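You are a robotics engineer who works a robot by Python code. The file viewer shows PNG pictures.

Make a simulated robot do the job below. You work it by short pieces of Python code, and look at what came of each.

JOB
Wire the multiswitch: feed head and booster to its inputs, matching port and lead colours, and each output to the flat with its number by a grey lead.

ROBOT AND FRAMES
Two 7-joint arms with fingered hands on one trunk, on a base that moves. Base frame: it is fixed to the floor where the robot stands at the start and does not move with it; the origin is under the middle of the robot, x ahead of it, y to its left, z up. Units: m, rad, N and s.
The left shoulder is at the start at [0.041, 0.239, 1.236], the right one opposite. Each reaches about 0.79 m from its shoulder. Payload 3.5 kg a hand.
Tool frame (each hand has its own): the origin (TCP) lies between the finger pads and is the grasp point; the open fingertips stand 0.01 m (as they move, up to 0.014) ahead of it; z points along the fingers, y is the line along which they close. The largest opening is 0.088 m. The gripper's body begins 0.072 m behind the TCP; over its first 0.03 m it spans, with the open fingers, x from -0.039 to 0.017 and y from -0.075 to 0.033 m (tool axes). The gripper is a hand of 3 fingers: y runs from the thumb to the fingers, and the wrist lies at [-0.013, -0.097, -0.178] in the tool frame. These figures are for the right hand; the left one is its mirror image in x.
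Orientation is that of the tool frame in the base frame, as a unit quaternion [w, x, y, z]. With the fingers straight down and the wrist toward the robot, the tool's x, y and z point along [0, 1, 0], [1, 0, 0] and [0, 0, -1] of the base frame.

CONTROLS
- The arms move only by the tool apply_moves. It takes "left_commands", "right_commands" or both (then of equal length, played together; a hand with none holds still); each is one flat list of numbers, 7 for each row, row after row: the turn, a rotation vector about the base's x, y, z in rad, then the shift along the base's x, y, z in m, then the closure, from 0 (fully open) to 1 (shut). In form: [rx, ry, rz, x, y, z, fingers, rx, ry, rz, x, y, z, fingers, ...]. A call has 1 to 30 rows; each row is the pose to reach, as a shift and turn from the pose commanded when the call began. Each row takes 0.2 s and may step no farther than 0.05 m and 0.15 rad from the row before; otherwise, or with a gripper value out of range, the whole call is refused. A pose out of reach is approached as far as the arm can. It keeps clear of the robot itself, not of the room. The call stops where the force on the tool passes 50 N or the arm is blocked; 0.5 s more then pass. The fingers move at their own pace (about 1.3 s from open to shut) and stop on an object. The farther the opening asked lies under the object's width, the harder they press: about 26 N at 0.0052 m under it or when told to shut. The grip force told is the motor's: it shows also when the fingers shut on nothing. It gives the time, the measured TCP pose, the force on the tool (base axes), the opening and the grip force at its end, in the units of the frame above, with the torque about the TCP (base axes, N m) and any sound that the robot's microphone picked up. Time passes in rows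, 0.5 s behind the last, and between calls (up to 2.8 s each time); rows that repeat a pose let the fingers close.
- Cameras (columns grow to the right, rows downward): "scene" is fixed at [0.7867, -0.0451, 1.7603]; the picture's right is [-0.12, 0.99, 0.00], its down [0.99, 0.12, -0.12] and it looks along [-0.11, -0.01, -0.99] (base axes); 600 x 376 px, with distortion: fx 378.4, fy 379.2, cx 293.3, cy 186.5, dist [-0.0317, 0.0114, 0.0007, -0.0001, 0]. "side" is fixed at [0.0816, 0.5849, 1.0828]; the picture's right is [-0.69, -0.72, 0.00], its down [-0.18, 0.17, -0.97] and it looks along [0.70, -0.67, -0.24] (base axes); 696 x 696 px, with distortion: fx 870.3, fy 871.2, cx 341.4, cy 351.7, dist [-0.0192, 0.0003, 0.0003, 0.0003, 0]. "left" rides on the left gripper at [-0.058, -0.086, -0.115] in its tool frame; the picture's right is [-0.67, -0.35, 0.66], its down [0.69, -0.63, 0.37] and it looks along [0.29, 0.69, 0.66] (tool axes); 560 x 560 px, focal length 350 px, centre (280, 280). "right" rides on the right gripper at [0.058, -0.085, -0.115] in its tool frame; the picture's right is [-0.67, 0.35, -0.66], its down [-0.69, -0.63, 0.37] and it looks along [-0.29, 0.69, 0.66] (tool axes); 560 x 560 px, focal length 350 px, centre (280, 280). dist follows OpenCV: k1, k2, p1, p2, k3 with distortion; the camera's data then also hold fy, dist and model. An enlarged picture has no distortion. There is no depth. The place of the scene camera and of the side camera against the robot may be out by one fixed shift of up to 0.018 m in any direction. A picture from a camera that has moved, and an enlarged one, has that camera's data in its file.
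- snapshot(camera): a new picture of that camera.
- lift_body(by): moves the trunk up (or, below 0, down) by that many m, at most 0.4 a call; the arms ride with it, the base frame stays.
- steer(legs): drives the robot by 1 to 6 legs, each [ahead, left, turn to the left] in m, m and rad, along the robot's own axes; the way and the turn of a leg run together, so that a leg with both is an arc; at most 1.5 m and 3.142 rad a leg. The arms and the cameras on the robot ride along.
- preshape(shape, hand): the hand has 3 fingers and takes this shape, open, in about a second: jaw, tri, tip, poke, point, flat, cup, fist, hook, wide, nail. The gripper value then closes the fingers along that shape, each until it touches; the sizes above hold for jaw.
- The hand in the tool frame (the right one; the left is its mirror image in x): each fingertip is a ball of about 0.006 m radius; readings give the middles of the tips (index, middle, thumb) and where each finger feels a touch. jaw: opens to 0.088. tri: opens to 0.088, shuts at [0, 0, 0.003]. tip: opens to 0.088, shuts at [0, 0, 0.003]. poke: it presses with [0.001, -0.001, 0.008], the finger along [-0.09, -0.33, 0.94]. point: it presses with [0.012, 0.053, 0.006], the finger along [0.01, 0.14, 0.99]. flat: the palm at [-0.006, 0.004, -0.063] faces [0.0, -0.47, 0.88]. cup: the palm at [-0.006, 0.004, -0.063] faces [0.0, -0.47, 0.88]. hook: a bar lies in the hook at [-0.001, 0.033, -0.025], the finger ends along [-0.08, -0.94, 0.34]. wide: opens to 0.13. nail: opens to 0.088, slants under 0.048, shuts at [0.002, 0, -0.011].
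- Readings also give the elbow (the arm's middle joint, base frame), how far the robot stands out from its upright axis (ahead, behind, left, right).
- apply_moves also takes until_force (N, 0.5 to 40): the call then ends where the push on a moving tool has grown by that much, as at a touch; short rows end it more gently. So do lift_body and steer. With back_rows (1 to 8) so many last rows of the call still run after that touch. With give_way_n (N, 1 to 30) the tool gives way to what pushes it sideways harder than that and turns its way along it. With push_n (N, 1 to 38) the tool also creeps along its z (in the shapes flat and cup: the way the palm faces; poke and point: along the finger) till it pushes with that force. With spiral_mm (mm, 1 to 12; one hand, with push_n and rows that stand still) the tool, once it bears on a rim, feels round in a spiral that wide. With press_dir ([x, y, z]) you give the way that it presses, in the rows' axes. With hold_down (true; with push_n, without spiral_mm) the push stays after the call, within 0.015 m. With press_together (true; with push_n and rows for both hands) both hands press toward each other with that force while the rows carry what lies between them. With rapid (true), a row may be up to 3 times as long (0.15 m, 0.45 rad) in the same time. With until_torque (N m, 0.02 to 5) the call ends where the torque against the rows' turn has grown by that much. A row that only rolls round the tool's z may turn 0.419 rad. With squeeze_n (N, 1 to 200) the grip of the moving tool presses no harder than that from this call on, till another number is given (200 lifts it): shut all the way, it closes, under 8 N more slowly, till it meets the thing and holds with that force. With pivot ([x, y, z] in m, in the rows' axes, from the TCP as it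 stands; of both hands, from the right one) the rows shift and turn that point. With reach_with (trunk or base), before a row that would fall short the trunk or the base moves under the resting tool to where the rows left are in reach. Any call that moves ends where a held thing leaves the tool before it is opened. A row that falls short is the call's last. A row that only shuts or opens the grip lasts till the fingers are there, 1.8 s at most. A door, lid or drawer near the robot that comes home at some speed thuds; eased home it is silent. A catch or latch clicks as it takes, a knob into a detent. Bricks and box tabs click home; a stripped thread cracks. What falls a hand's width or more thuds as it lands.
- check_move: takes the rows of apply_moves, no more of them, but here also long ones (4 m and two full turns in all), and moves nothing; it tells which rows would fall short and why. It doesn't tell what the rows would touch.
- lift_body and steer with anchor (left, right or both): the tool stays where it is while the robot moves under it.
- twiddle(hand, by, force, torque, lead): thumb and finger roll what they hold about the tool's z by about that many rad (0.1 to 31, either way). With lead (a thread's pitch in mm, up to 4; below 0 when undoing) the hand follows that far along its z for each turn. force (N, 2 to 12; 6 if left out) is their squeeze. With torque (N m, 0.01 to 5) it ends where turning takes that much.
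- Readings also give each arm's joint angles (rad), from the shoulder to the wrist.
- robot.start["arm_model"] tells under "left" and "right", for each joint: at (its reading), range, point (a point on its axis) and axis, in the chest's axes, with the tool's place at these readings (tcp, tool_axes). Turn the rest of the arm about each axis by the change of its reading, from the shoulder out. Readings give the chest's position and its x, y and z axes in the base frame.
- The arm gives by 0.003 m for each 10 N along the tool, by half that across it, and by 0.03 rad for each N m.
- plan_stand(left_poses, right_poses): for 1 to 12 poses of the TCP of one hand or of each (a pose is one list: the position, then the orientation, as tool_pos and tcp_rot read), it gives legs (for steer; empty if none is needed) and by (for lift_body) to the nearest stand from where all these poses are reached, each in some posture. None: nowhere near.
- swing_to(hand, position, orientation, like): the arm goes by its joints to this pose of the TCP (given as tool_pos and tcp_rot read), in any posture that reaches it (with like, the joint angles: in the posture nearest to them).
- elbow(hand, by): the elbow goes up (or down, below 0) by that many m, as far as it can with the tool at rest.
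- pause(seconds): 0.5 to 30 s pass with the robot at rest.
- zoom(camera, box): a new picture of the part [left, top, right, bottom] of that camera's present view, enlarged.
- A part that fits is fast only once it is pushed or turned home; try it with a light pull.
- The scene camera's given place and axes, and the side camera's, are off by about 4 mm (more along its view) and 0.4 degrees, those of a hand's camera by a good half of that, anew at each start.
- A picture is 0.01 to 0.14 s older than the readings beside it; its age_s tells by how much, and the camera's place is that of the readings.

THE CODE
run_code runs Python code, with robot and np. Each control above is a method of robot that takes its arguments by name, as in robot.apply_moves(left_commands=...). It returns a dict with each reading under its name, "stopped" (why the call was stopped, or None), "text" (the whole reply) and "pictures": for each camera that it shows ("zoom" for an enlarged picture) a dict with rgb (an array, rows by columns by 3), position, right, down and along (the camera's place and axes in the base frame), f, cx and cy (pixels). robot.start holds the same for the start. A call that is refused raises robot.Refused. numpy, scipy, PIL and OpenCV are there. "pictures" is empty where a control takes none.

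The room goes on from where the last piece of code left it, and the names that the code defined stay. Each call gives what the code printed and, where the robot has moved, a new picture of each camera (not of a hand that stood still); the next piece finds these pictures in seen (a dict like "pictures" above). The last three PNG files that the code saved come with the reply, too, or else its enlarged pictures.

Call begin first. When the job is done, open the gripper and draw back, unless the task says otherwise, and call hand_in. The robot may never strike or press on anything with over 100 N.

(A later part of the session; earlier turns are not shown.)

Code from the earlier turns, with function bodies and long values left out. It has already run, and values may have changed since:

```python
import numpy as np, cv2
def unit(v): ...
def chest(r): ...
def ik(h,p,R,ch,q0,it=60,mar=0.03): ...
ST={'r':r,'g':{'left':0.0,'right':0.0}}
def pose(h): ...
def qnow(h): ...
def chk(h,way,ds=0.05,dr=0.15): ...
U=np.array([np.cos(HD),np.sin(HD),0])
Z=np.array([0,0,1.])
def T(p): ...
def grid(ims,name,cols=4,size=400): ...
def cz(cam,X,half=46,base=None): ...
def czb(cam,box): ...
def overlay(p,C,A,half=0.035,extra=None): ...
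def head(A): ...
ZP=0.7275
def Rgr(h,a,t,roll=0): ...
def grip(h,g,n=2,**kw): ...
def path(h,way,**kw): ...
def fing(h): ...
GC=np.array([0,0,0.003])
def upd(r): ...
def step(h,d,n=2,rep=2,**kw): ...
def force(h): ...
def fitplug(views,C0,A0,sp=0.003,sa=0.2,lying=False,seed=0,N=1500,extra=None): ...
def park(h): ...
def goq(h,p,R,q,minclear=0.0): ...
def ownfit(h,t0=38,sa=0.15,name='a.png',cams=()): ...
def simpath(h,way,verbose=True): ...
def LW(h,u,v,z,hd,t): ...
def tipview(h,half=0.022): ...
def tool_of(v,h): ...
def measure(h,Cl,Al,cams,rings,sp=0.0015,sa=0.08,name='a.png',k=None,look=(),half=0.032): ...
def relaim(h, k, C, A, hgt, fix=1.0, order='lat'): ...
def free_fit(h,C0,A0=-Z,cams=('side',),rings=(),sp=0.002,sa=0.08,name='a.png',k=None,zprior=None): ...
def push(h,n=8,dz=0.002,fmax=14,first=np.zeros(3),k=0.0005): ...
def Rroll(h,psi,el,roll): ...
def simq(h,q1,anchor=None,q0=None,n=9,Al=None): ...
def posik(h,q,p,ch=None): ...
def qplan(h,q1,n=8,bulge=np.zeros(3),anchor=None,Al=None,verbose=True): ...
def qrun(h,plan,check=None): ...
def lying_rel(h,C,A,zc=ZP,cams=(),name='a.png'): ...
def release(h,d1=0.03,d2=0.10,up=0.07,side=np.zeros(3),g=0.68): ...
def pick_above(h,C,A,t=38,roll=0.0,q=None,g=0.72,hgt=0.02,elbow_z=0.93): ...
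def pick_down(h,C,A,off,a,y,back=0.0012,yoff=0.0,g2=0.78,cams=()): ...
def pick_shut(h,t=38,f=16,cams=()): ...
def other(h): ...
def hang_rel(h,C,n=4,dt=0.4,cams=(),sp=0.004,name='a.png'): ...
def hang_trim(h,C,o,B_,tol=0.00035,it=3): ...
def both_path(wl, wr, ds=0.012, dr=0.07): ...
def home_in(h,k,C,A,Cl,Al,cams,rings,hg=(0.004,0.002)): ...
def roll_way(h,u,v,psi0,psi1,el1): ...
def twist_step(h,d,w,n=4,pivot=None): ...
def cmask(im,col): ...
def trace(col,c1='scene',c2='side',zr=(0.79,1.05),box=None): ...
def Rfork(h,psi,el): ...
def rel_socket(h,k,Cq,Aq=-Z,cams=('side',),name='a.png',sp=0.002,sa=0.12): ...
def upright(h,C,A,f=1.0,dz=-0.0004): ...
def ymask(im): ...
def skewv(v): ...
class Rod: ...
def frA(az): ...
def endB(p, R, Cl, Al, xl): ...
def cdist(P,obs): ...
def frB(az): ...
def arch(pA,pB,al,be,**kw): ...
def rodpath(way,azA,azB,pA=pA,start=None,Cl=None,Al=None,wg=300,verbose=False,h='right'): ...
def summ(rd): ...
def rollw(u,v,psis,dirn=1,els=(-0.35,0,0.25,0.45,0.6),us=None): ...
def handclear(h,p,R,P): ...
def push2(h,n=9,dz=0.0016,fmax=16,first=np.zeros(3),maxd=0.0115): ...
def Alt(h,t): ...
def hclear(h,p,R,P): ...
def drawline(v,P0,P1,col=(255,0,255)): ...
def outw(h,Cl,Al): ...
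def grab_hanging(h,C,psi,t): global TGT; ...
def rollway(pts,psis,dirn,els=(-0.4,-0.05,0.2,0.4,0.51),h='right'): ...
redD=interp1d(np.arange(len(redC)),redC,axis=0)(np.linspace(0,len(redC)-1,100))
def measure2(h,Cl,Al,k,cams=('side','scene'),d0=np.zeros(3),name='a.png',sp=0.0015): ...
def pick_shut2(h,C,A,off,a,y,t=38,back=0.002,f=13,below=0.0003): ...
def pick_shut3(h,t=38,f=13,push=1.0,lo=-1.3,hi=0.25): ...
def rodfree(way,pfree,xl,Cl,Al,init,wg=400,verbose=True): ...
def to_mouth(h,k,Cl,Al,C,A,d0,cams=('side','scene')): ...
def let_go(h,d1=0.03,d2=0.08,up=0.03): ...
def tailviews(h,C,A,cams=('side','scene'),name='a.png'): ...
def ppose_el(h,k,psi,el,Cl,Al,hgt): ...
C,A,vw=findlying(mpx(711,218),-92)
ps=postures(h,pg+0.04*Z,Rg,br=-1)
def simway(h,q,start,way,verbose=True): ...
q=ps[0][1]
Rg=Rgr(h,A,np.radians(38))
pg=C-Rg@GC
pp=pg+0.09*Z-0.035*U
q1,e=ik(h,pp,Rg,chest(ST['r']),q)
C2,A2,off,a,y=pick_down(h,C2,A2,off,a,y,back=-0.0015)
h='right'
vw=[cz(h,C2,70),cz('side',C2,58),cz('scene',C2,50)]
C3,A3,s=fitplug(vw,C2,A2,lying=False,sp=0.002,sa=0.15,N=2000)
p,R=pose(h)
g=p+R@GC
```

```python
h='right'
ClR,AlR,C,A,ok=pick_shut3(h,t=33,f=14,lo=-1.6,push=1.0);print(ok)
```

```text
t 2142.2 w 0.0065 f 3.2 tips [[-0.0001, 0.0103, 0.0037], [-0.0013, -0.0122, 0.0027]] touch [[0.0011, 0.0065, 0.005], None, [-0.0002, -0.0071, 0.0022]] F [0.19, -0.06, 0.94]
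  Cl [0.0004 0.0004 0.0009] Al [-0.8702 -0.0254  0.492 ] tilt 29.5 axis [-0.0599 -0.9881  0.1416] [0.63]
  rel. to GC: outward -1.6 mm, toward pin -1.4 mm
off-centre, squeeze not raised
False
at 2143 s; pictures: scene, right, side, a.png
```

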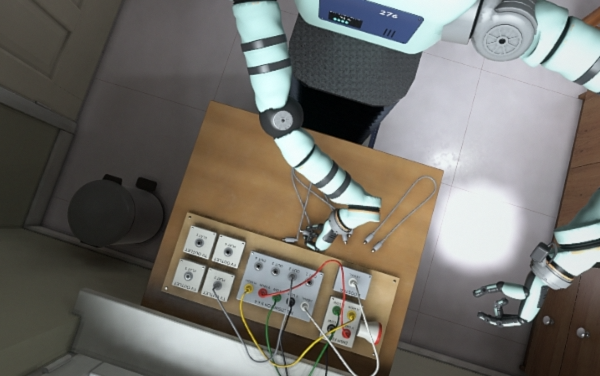

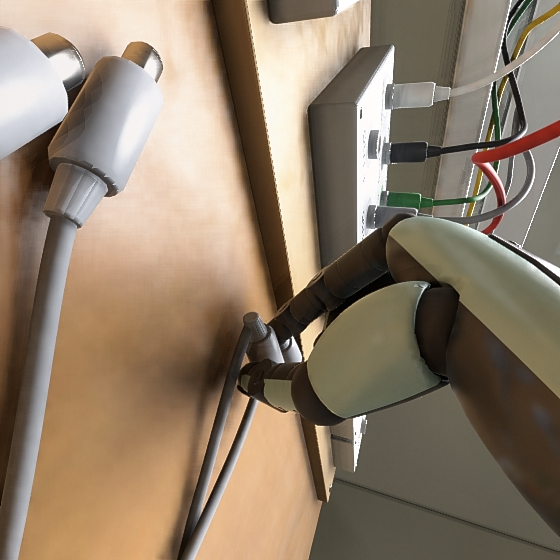

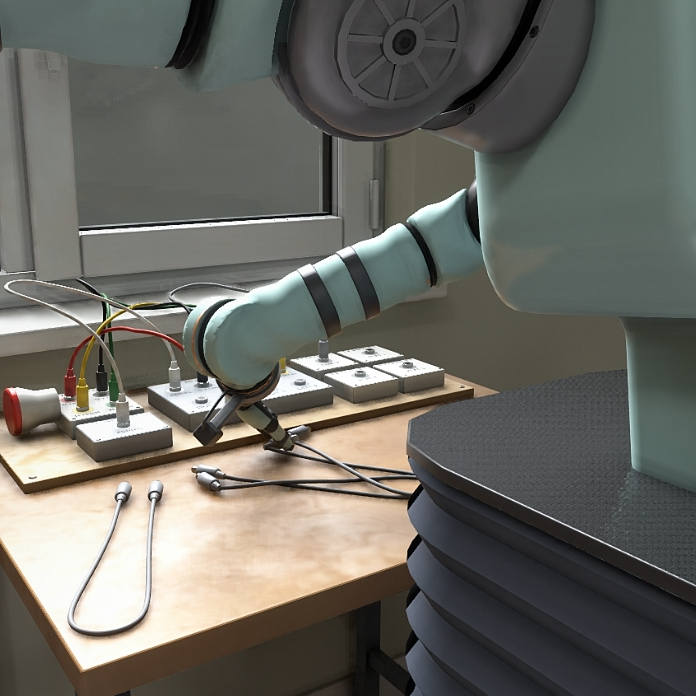

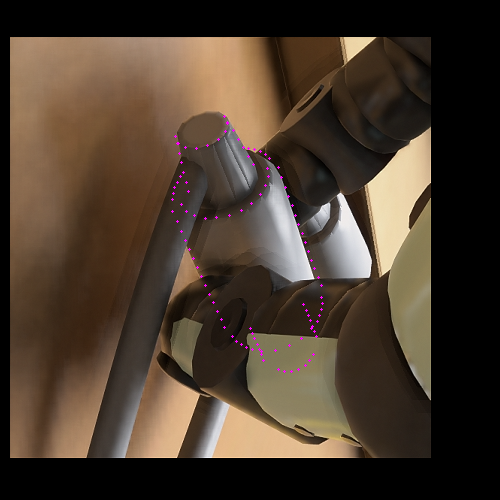

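```python
h='right'
grip(h,1.0,3,squeeze_n=12);fing(h)
way=[LW(h,0.768,0.138,0.745,-60,38),LW(h,0.775,0.148,0.745,-20,38),LW(h,0.783,0.155,0.745,12,38)]
simpath(h,way)
r=path(h,way,ds=0.01,dr=0.1);print(r['stopped'],force(h),qnow(h));fing(h)
out=ownfit(h,30);ClR,AlR=out[:2]
p,R=pose(h);vs=tailviews(h,p+R@ClR,R@AlR,name='b.png')
```

```text
t 2143.9 w 0.0045 f 5.3 tips [[-0.0001, 0.0103, 0.0037], [0.0004, -0.0111, 0.0031]] touch [[-0.0008, 0.0055, 0.0044], None, [0.0005, -0.007, 0.0028]] F [0.09, -0.36, -0.48]
   [0.77 0.14 0.74] [ 1.38  0.16 -1.68  1.31  0.86 -1.65  1.58] err 0.0 clear -0.012 elbow [ 0.6  -0.08  1.02]
   [0.77 0.15 0.74] [ 1.5   0.38 -1.9   1.52  0.4  -0.92  1.19] err 0.0 clear -0.012 elbow [ 0.62 -0.13  1.07]
   [0.78 0.16 0.74] [ 1.5   0.48 -1.92  1.39 -0.14 -0.17  0.93] err 0.0 clear -0.012 elbow [ 0.62 -0.16  1.08]
None [0.2591 0.2507 0.5   ] [ 1.501  0.492 -1.918  1.421 -0.103 -0.187  0.895]
  t 2148.2 w 0.0052 f 5.4 tips [[-0.0001, 0.0103, 0.0037], [0.0004, -0.0111, 0.0031]] touch [[0.0002, 0.0074, 0.0044], None, [-0.0005, -0.0073, 0.0032]] F [0.3, 0.2, 0.5]
  Cl [0.0006 0.0001 0.0008] Al [-0.8707 -0.0188  0.4915] tilt 29.4 axis [0.9705 0.188  0.1506] [0.77]
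  rel. to GC: outward -1.6 mm, toward pin -1.5 mm
[(560, 560, 3), (696, 696, 3), (377, 600, 3)]
at 2148 s; pictures: scene, right, side, a.png, b.png
```

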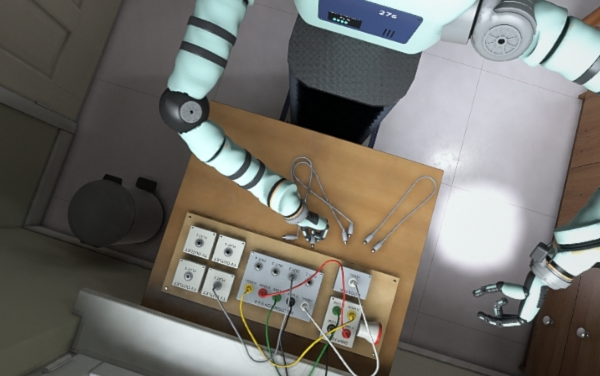

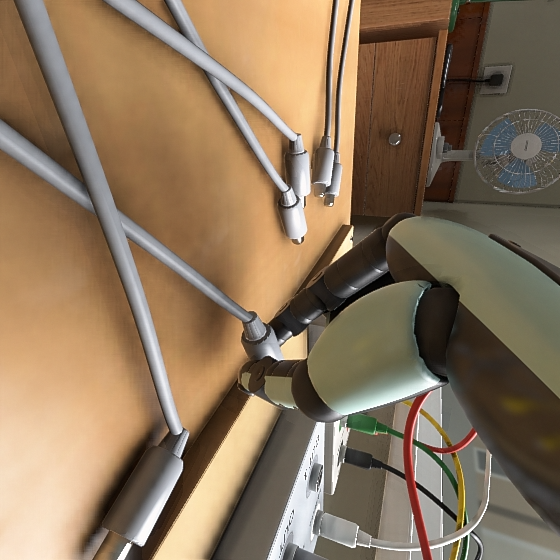

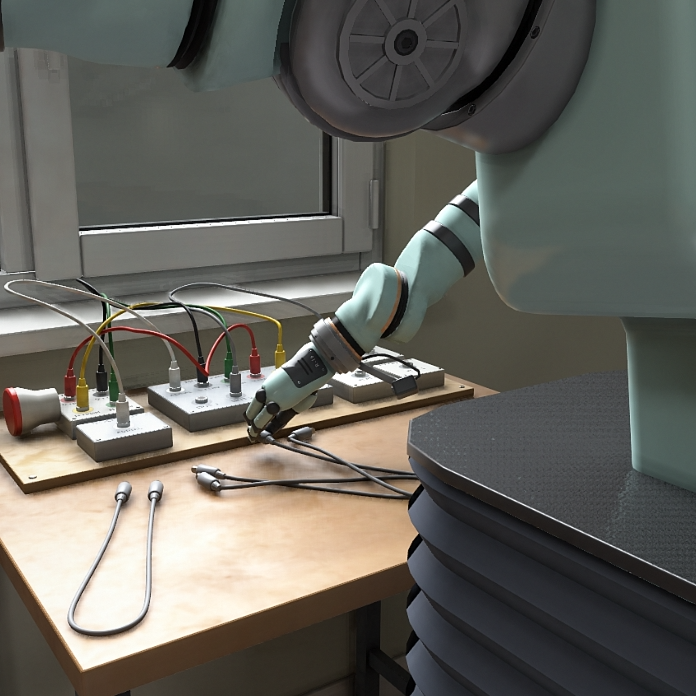

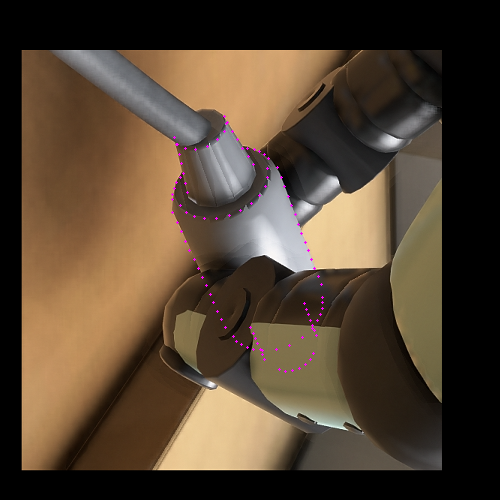

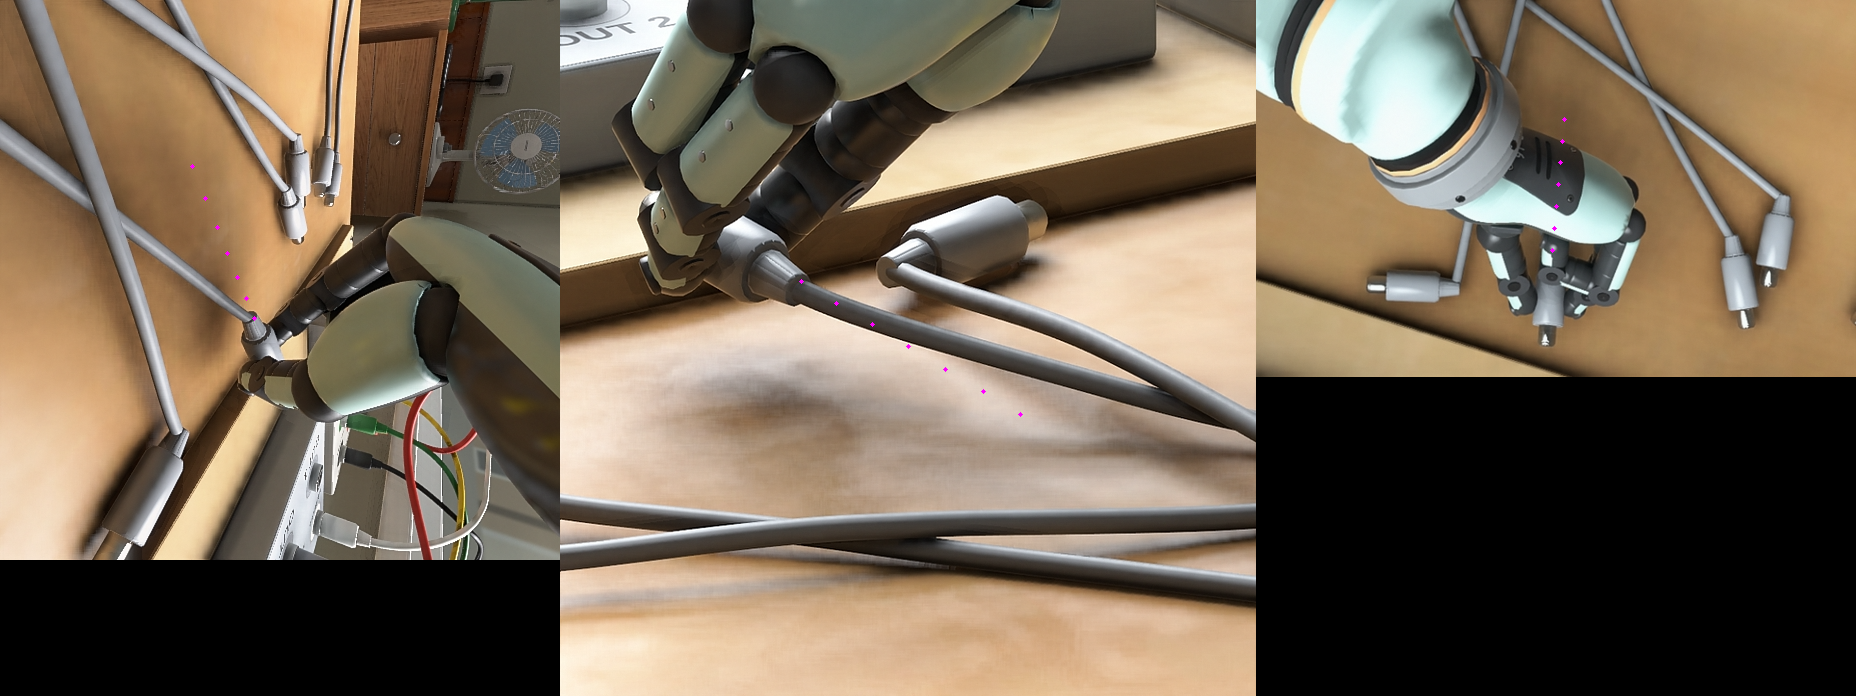

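```python
h='right'
way=[LW(h,0.783,0.158,0.742,25,38),LW(h,0.782,0.16,0.738,38,36)]
simpath(h,way)
r=path(h,way,ds=0.01,dr=0.06);print(r['stopped'],force(h),qnow(h));fing(h)
p,R=pose(h);vs=tailviews(h,p+R@ClR,R@AlR,name='b.png')
```

```text
[0.78 0.16 0.74] [ 1.45  0.48 -1.85  1.27 -0.31  0.17  0.73] err 0.0 clear -0.015 elbow [ 0.61 -0.16  1.07]
   [0.78 0.16 0.74] [ 1.43  0.42 -1.81  1.07 -0.44  0.55  0.51] err 0.0 clear -0.019 elbow [ 0.61 -0.15  1.06]
None [ 0.4031 -0.5362  0.1   ] [ 1.445  0.436 -1.826  1.101 -0.401  0.532  0.504]
  t 2150.3 w 0.0052 f 5.4 tips [[-0.0001, 0.0103, 0.0037], [0.0004, -0.0111, 0.0031]] touch [[-0.0002, 0.0066, 0.0034], None, [-0.0002, -0.007, 0.0021]] F [0.3, -0.6, 0.1]
[(560, 560, 3), (696, 696, 3), (377, 600, 3)]
at 2150 s; pictures: scene, right, side, b.png
```

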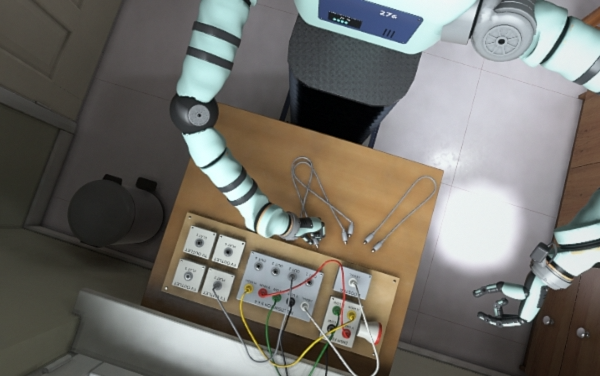

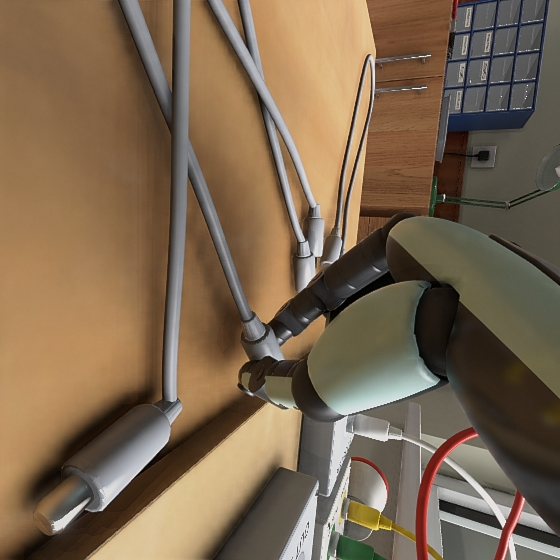

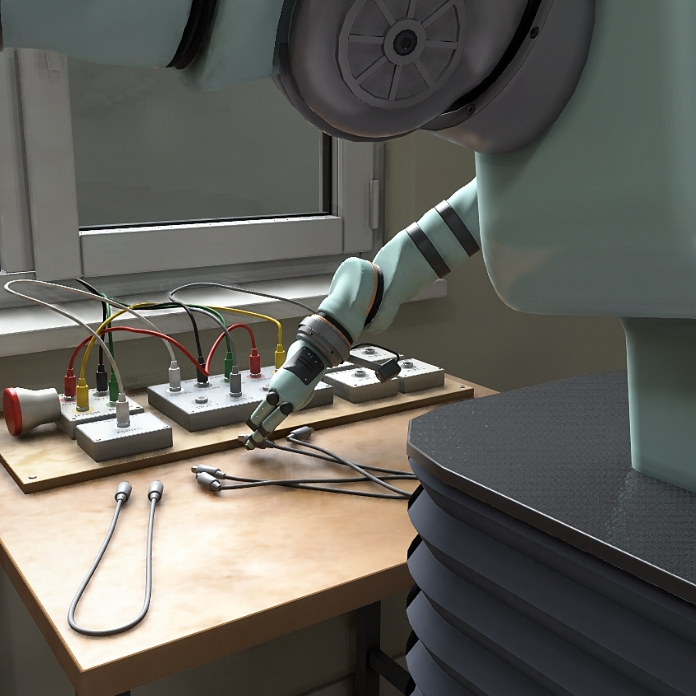

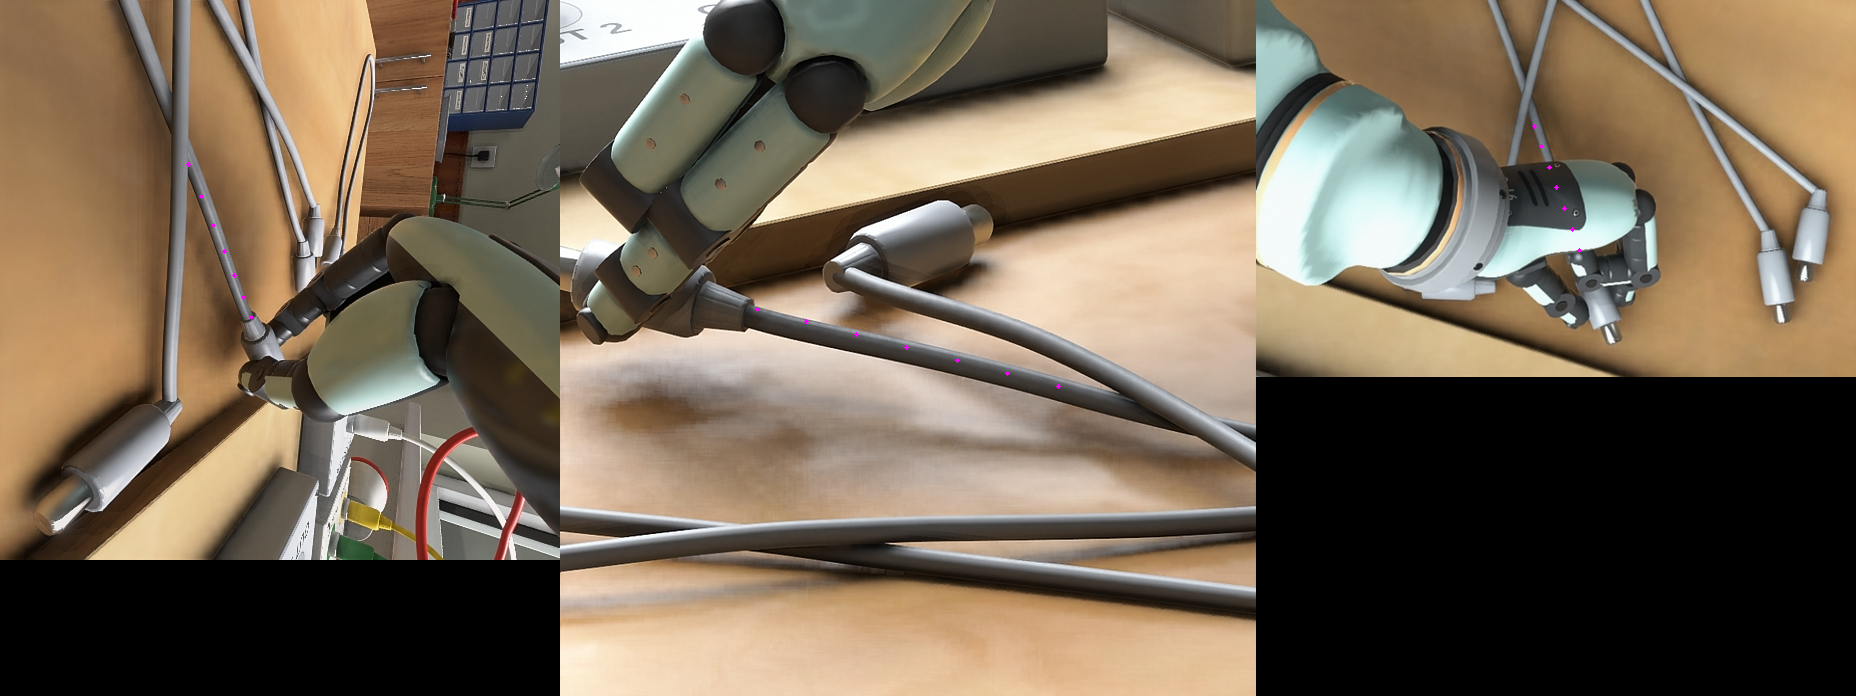

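```python
h='right'
r=path(h,[LW(h,0.780,0.159,0.7315,38,31)],ds=0.004,dr=0.04,until_force=2.5);print(r['stopped'],force(h));fing(h)
p,R=pose(h);Cw=p+R@ClR;Aw=R@AlR;print(T(Cw),T(Aw))
grip(h,0.72,4);step(h,0.004*Z)
Rg=Rgr(h,Aw,np.radians(41));pg=np.r_[Cw[:2],ZP]-Rg@GC
r=path(h,[(pg+0.02*Z,Rg)],ds=0.006,dr=0.05);upd(robot.pause(seconds=0.5))
C2,A2,off,a,y=lying_rel(h,Cw,unit(Aw*[1,1,0]),ZP,cams=('side',))
```

```text
STOPPED stopped in row 3 (right hand): the force on the tool changed by as much as was asked; the commanded pose now lies on the row's line, as far along as the tool got
stopped in row 3 (right hand): the force on the tool changed by as much as was asked; the commanded pose now lies on the row's line, as far along as the tool got [-0.0636  0.9033  0.6   ]
  t 2152.3 w 0.0047 f 8.2 tips [[0.001, 0.0103, 0.0039], [-0.0011, -0.0104, 0.003]] touch [[0.001, 0.0063, 0.0043], None, [-0.0015, -0.0065, 0.0029]] F [0.1, 0.9, 0.6]
[0.7793 0.159  0.7297] [0.7994 0.5999 0.0338]
  plug [0.7831 0.1567 0.7278] head 34.3 [0.63, 0.62] | along 2.8, toward index -2.1, below 20.4 yaw err -2.3
at 2157 s; pictures: scene, right, side, a.png
```

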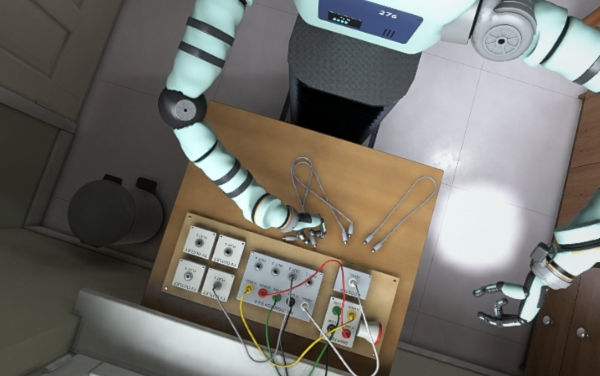

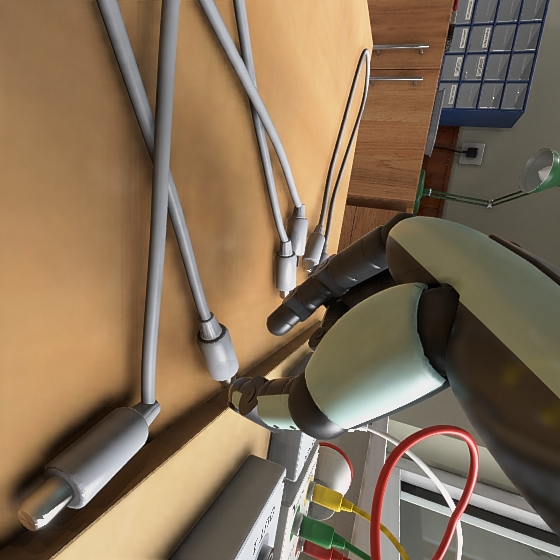

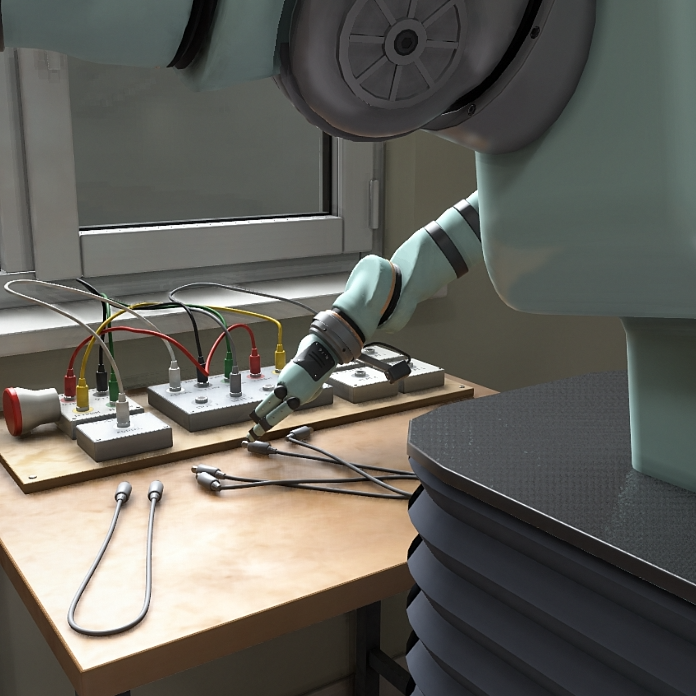

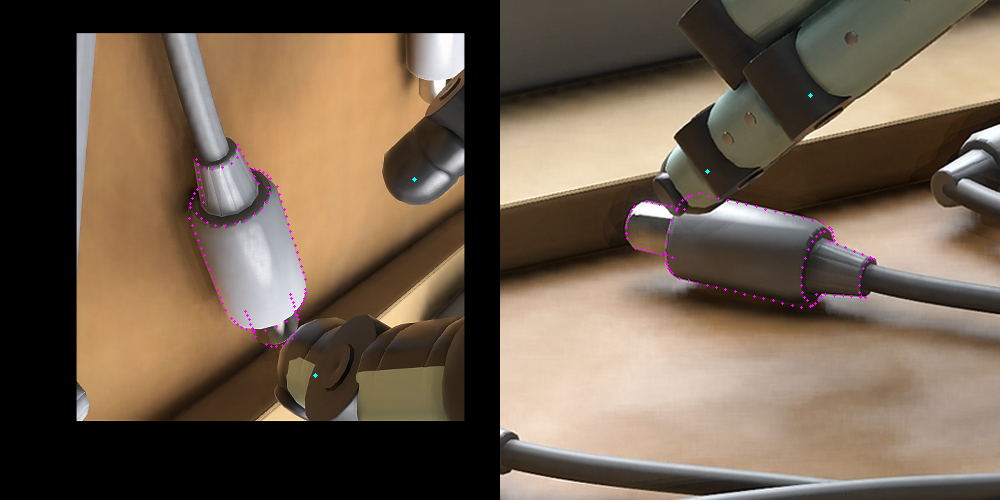

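```python
h='right'
C2,A2,off,a,y=pick_down(h,C2,A2,off,a,y,back=0.0015)
if abs(off@a)<0.004 and abs(off@y)<0.004:
    ClR,AlR,C,A,ok=pick_shut3(h,t=41,f=14,lo=-1.6);print(ok)
```

```text
down: stopped in row 10 (right hand) None [-0.   0.1  0.2]
  plug [0.7823 0.1548 0.7273] head 33.4 [0.54] | along -0.3, toward index -0.7, below -1.1 yaw err -3.1
  t 2163.2 w 0.0088 f 3.6 tips [[0.0004, 0.0123, 0.0027], [-0.0006, -0.0098, 0.0025]] touch [[0.0018, 0.0087, 0.0037], None, [0.0005, -0.0059, 0.0031]] F [-0.12, 0.06, 1.5]
  Cl [-0.0004  0.001   0.0018] Al [-0.815  -0.0636  0.576 ] tilt 35.3 axis [0.8353 0.5392 0.1073] [0.77]
  rel. to GC: outward -1.2 mm, toward pin -0.5 mm
  t 2165.6 w 0.0075 f 6.5 tips [[0.0007, 0.0111, 0.0033], [0.0001, -0.0107, 0.0028]] touch [[0.0007, 0.0086, 0.0028], None, [-0.0001, -0.0053, 0.0041]] F [0.14, 0.12, -0.13]
  Cl [0.0001 0.0008 0.0013] Al [-0.81   -0.0515  0.5841] tilt 35.8 axis [0.8295 0.5498 0.098 ] [0.77]
  rel. to GC: outward -1.3 mm, toward pin -1.2 mm
True
at 2166 s; pictures: scene, right, side, b.png, a.png
```

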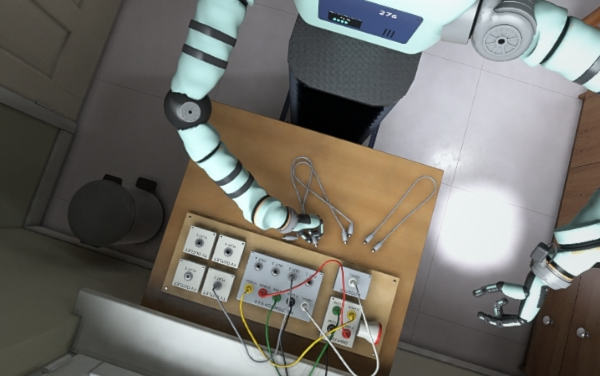

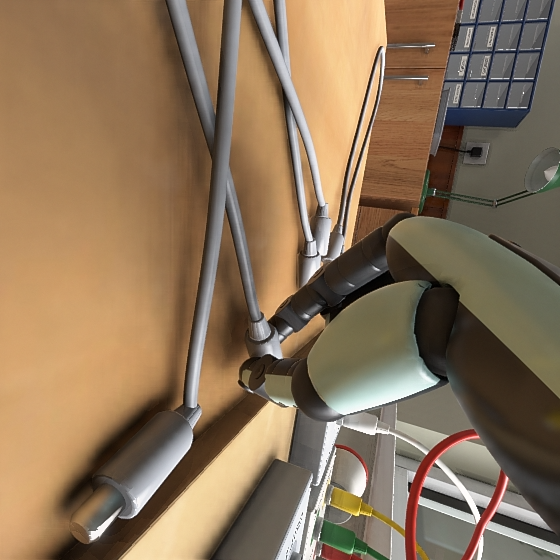

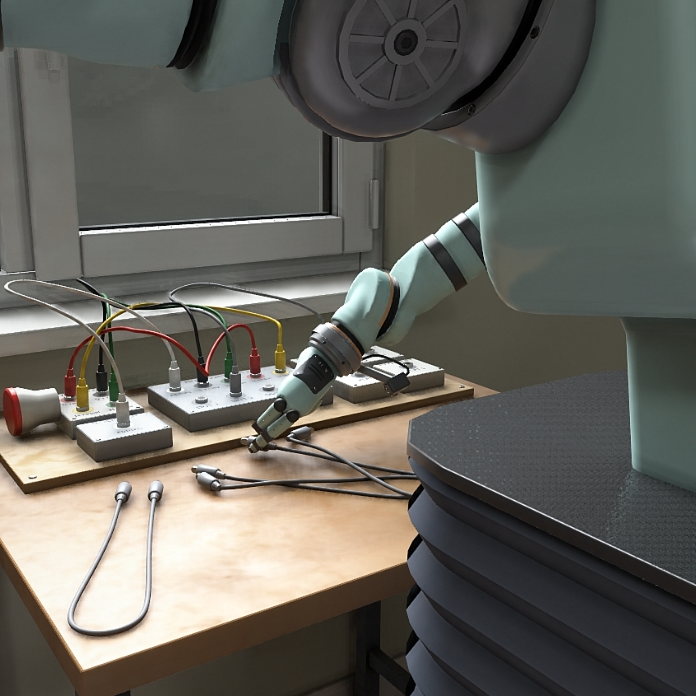

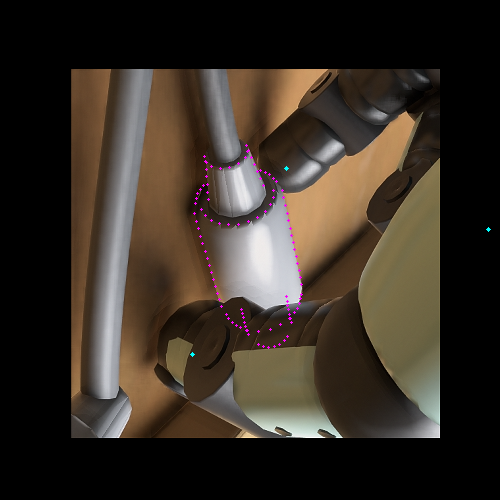

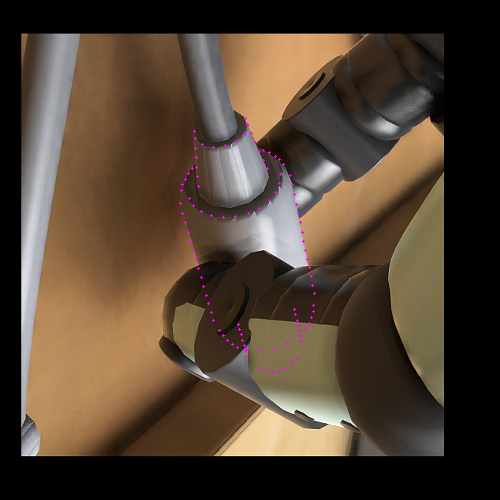

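```python
h='right'
way=[LW(h,0.782,0.157,0.745,36,40),LW(h,0.78,0.155,0.76,20,42),LW(h,0.775,0.15,0.80,5,45),LW(h,0.76,0.14,0.88,-10,55)]
simpath(h,way);print([hclear(h,*w,redD) for w in way])
r=path(h,way,ds=0.012,dr=0.06);print(r['stopped'],force(h),qnow(h));fing(h)
```

```text
[0.78 0.16 0.74] [ 1.41  0.48 -1.78  1.17 -0.4   0.43  0.49] err 0.0 clear -0.012 elbow [ 0.61 -0.17  1.05]
   [0.78 0.15 0.76] [ 1.46  0.54 -1.84  1.42 -0.23 -0.06  0.77] err 0.0 clear 0.003 elbow [ 0.61 -0.18  1.07]
   [0.78 0.15 0.8 ] [ 1.58  0.57 -1.9   1.66  0.06 -0.55  0.95] err 0.0 clear 0.043 elbow [ 0.62 -0.18  1.11]
   [0.76 0.14 0.88] [ 1.66  0.59 -1.83  1.95  0.39 -1.2   1.08] err 0.0 clear 0.123 elbow [ 0.62 -0.18  1.14]
[array([0.08 , 0.17 , 0.088]), array([0.074, 0.178, 0.097]), array([0.056, 0.184, 0.116]), array([0.071, 0.209, 0.164])]
None [-0.0527 -0.8229 -0.5   ] [ 1.637  0.609 -1.803  1.967  0.382 -1.201  1.052]
  t 2169.6 w 0.0057 f 6.7 tips [[0.0007, 0.0111, 0.0033], [0.0013, -0.0119, 0.0035]] touch [[0.0012, 0.0067, 0.0042], None, [0.002, -0.0056, 0.0034]] F [-0.2, -0.8, -0.5]
at 2170 s; pictures: scene, right, side
```

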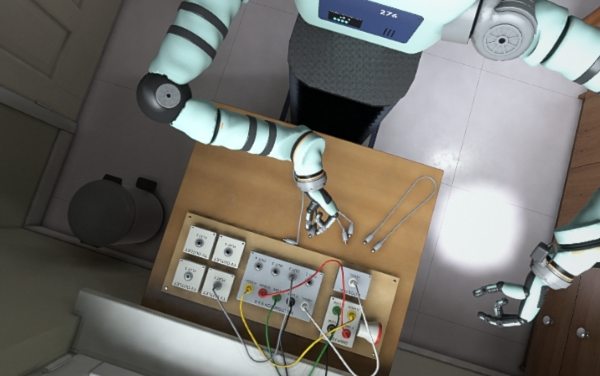

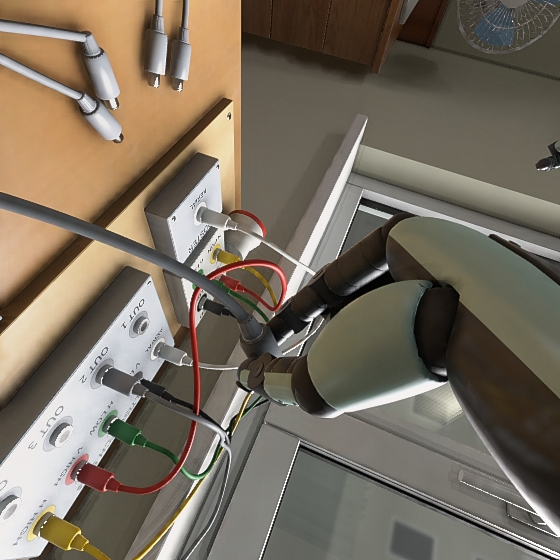

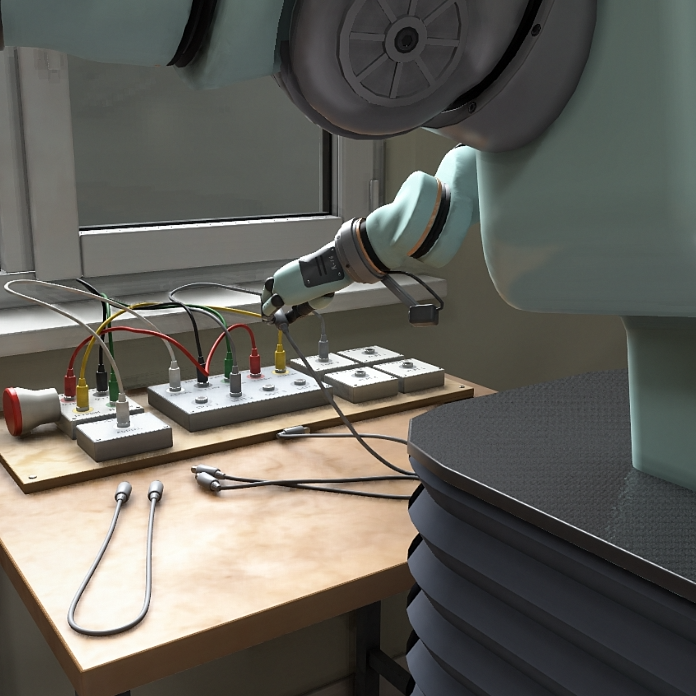

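```python
h='right'
out=ownfit(h,36);ClR,AlR=out[:2]
v1=czb('side',[250,290,430,470+0]);v2=czb('side',[320,400,440,520])
grid([v1['rgb'],v2['rgb']],'b.png',2,696)
```

```text
Cl [0.0007 0.0002 0.0012] Al [-0.9129 -0.0119  0.408 ] tilt 24.1 axis [ 0.8441 -0.1583  0.5123] [0.68]
  rel. to GC: outward -1.4 mm, toward pin -1.4 mm
at 2170 s; pictures: a.png, b.png
```

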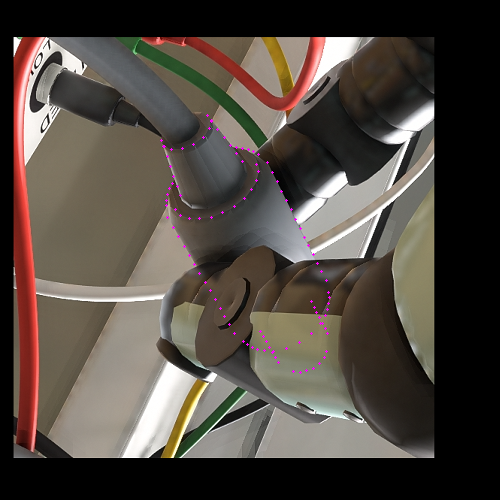

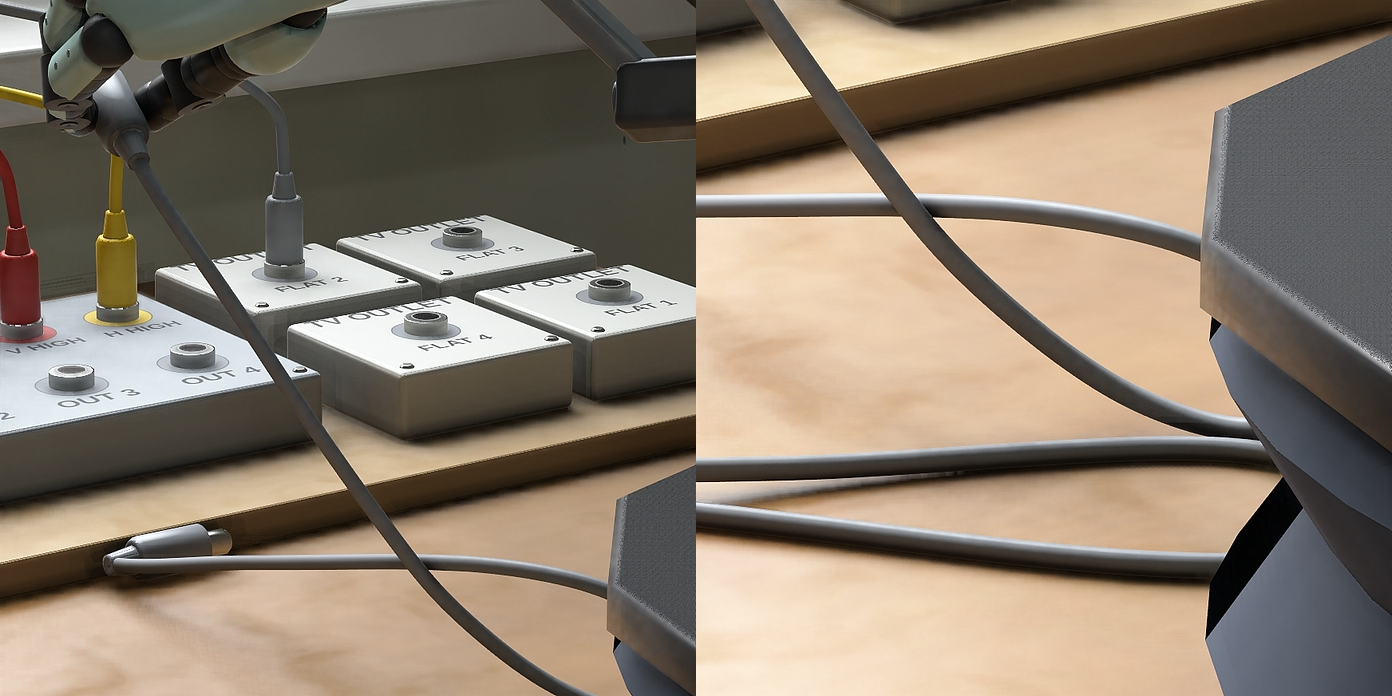

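```python
h='right'
way=[LW(h,0.76,0.145,0.95,-10,85),LW(h,0.755,0.15,1.05,-10,105),LW(h,0.745,0.16,1.14,-10,115)]
simpath(h,way);print(chk(h,way)['text'][:100])
r=path(h,way,ds=0.015,dr=0.08);print(r['stopped'],force(h),qnow(h));fing(h)
out=ownfit(h,26);ClR,AlR=out[:2]
```

```text
[0.76 0.14 0.95] [ 1.6   0.54 -1.82  2.02  0.18 -1.68  1.04] err 0.0 clear 0.134 elbow [ 0.62 -0.16  1.12]
   [0.76 0.15 1.05] [ 1.71  0.56 -1.8   2.08  0.12 -1.87  0.93] err 0.0 clear 0.197 elbow [ 0.62 -0.16  1.15]
   [0.74 0.16 1.14] [ 1.86  0.6  -1.73  2.14  0.17 -1.9   0.83] err 0.0 clear 0.272 elbow [ 0.62 -0.16  1.2 ]
every row is in reach
right fingertips at the last pose, as now bent (base frame): [[0.77, 0.032, 1.
None [ 0.072  -0.3935  0.8   ] [ 1.862  0.597 -1.719  2.145  0.182 -1.906  0.819]
  t 2174.3 w 0.0057 f 6.3 tips [[0.0007, 0.0111, 0.0033], [0.0, -0.0107, 0.003]] touch [[0.0007, 0.0072, 0.0036], None, [0.0, -0.0061, 0.0034]] F [0.0, -0.4, 0.8]
  Cl [ 0.0008 -0.0001  0.0007] Al [-0.8902  0.0016  0.4555] tilt 27.1 axis [ 0.0344 -0.0112  0.9993] [0.73]
  rel. to GC: outward -1.7 mm, toward pin -1.7 mm
at 2174 s; pictures: scene, right, side, a.png
```

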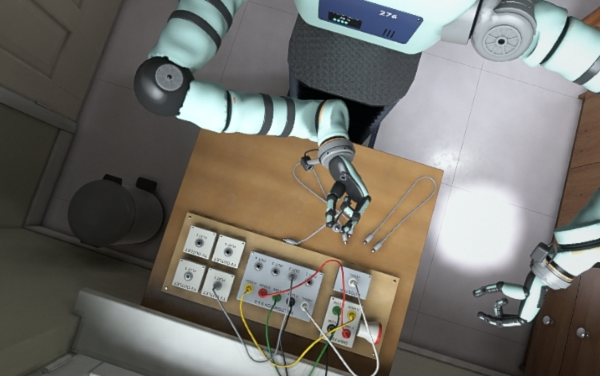

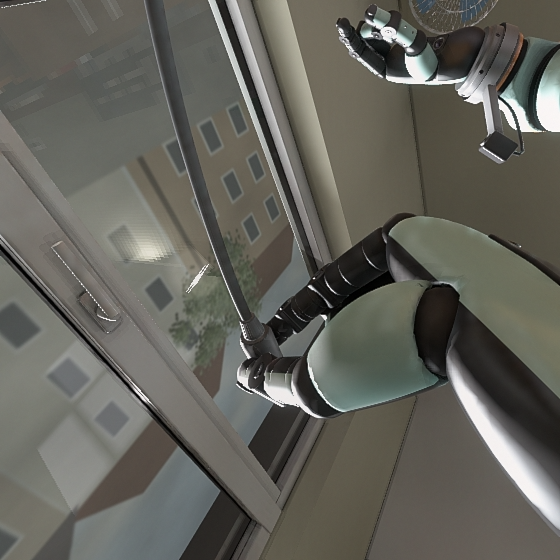

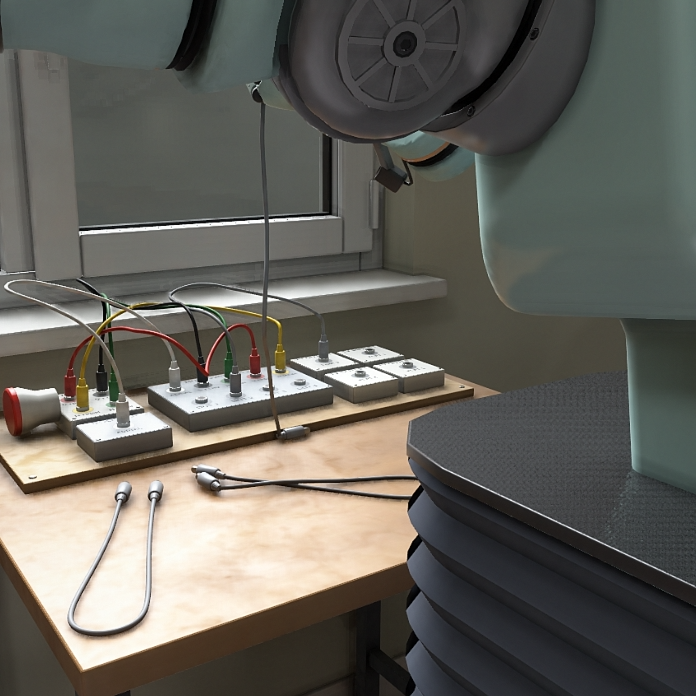

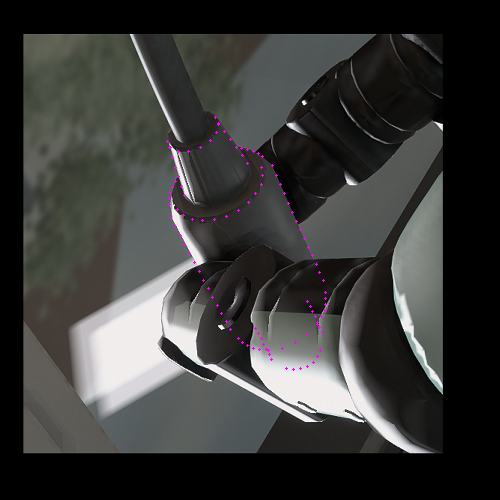

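```python
h='right'
way=[LW(h,0.72,0.175,1.165,-10,117),LW(h,0.70,0.19,1.18,-10,117)]
simpath(h,way)
r=path(h,way,ds=0.008,dr=0.08);print(r['stopped'],force(h),qnow(h));fing(h)
```

```text
[0.72 0.17 1.16] [ 1.88  0.56 -1.66  2.18  0.25 -1.98  0.77] err 0.0 clear 0.295 elbow [ 0.62 -0.14  1.21]
   [0.7  0.19 1.18] [ 1.89  0.51 -1.59  2.2   0.33 -2.04  0.73] err 0.0 clear 0.31 elbow [ 0.62 -0.13  1.21]
None [-0.4295  0.1247  0.1   ] [ 1.913  0.518 -1.587  2.215  0.354 -2.053  0.737]
  t 2176.9 w 0.0057 f 6.1 tips [[0.0007, 0.0111, 0.0033], [0.0, -0.0107, 0.003]] touch [[0.0011, 0.0072, 0.0041], None, [0.0003, -0.0056, 0.0029]] F [-0.4, 0.2, 0.1]
at 2177 s; pictures: scene, right, side
```

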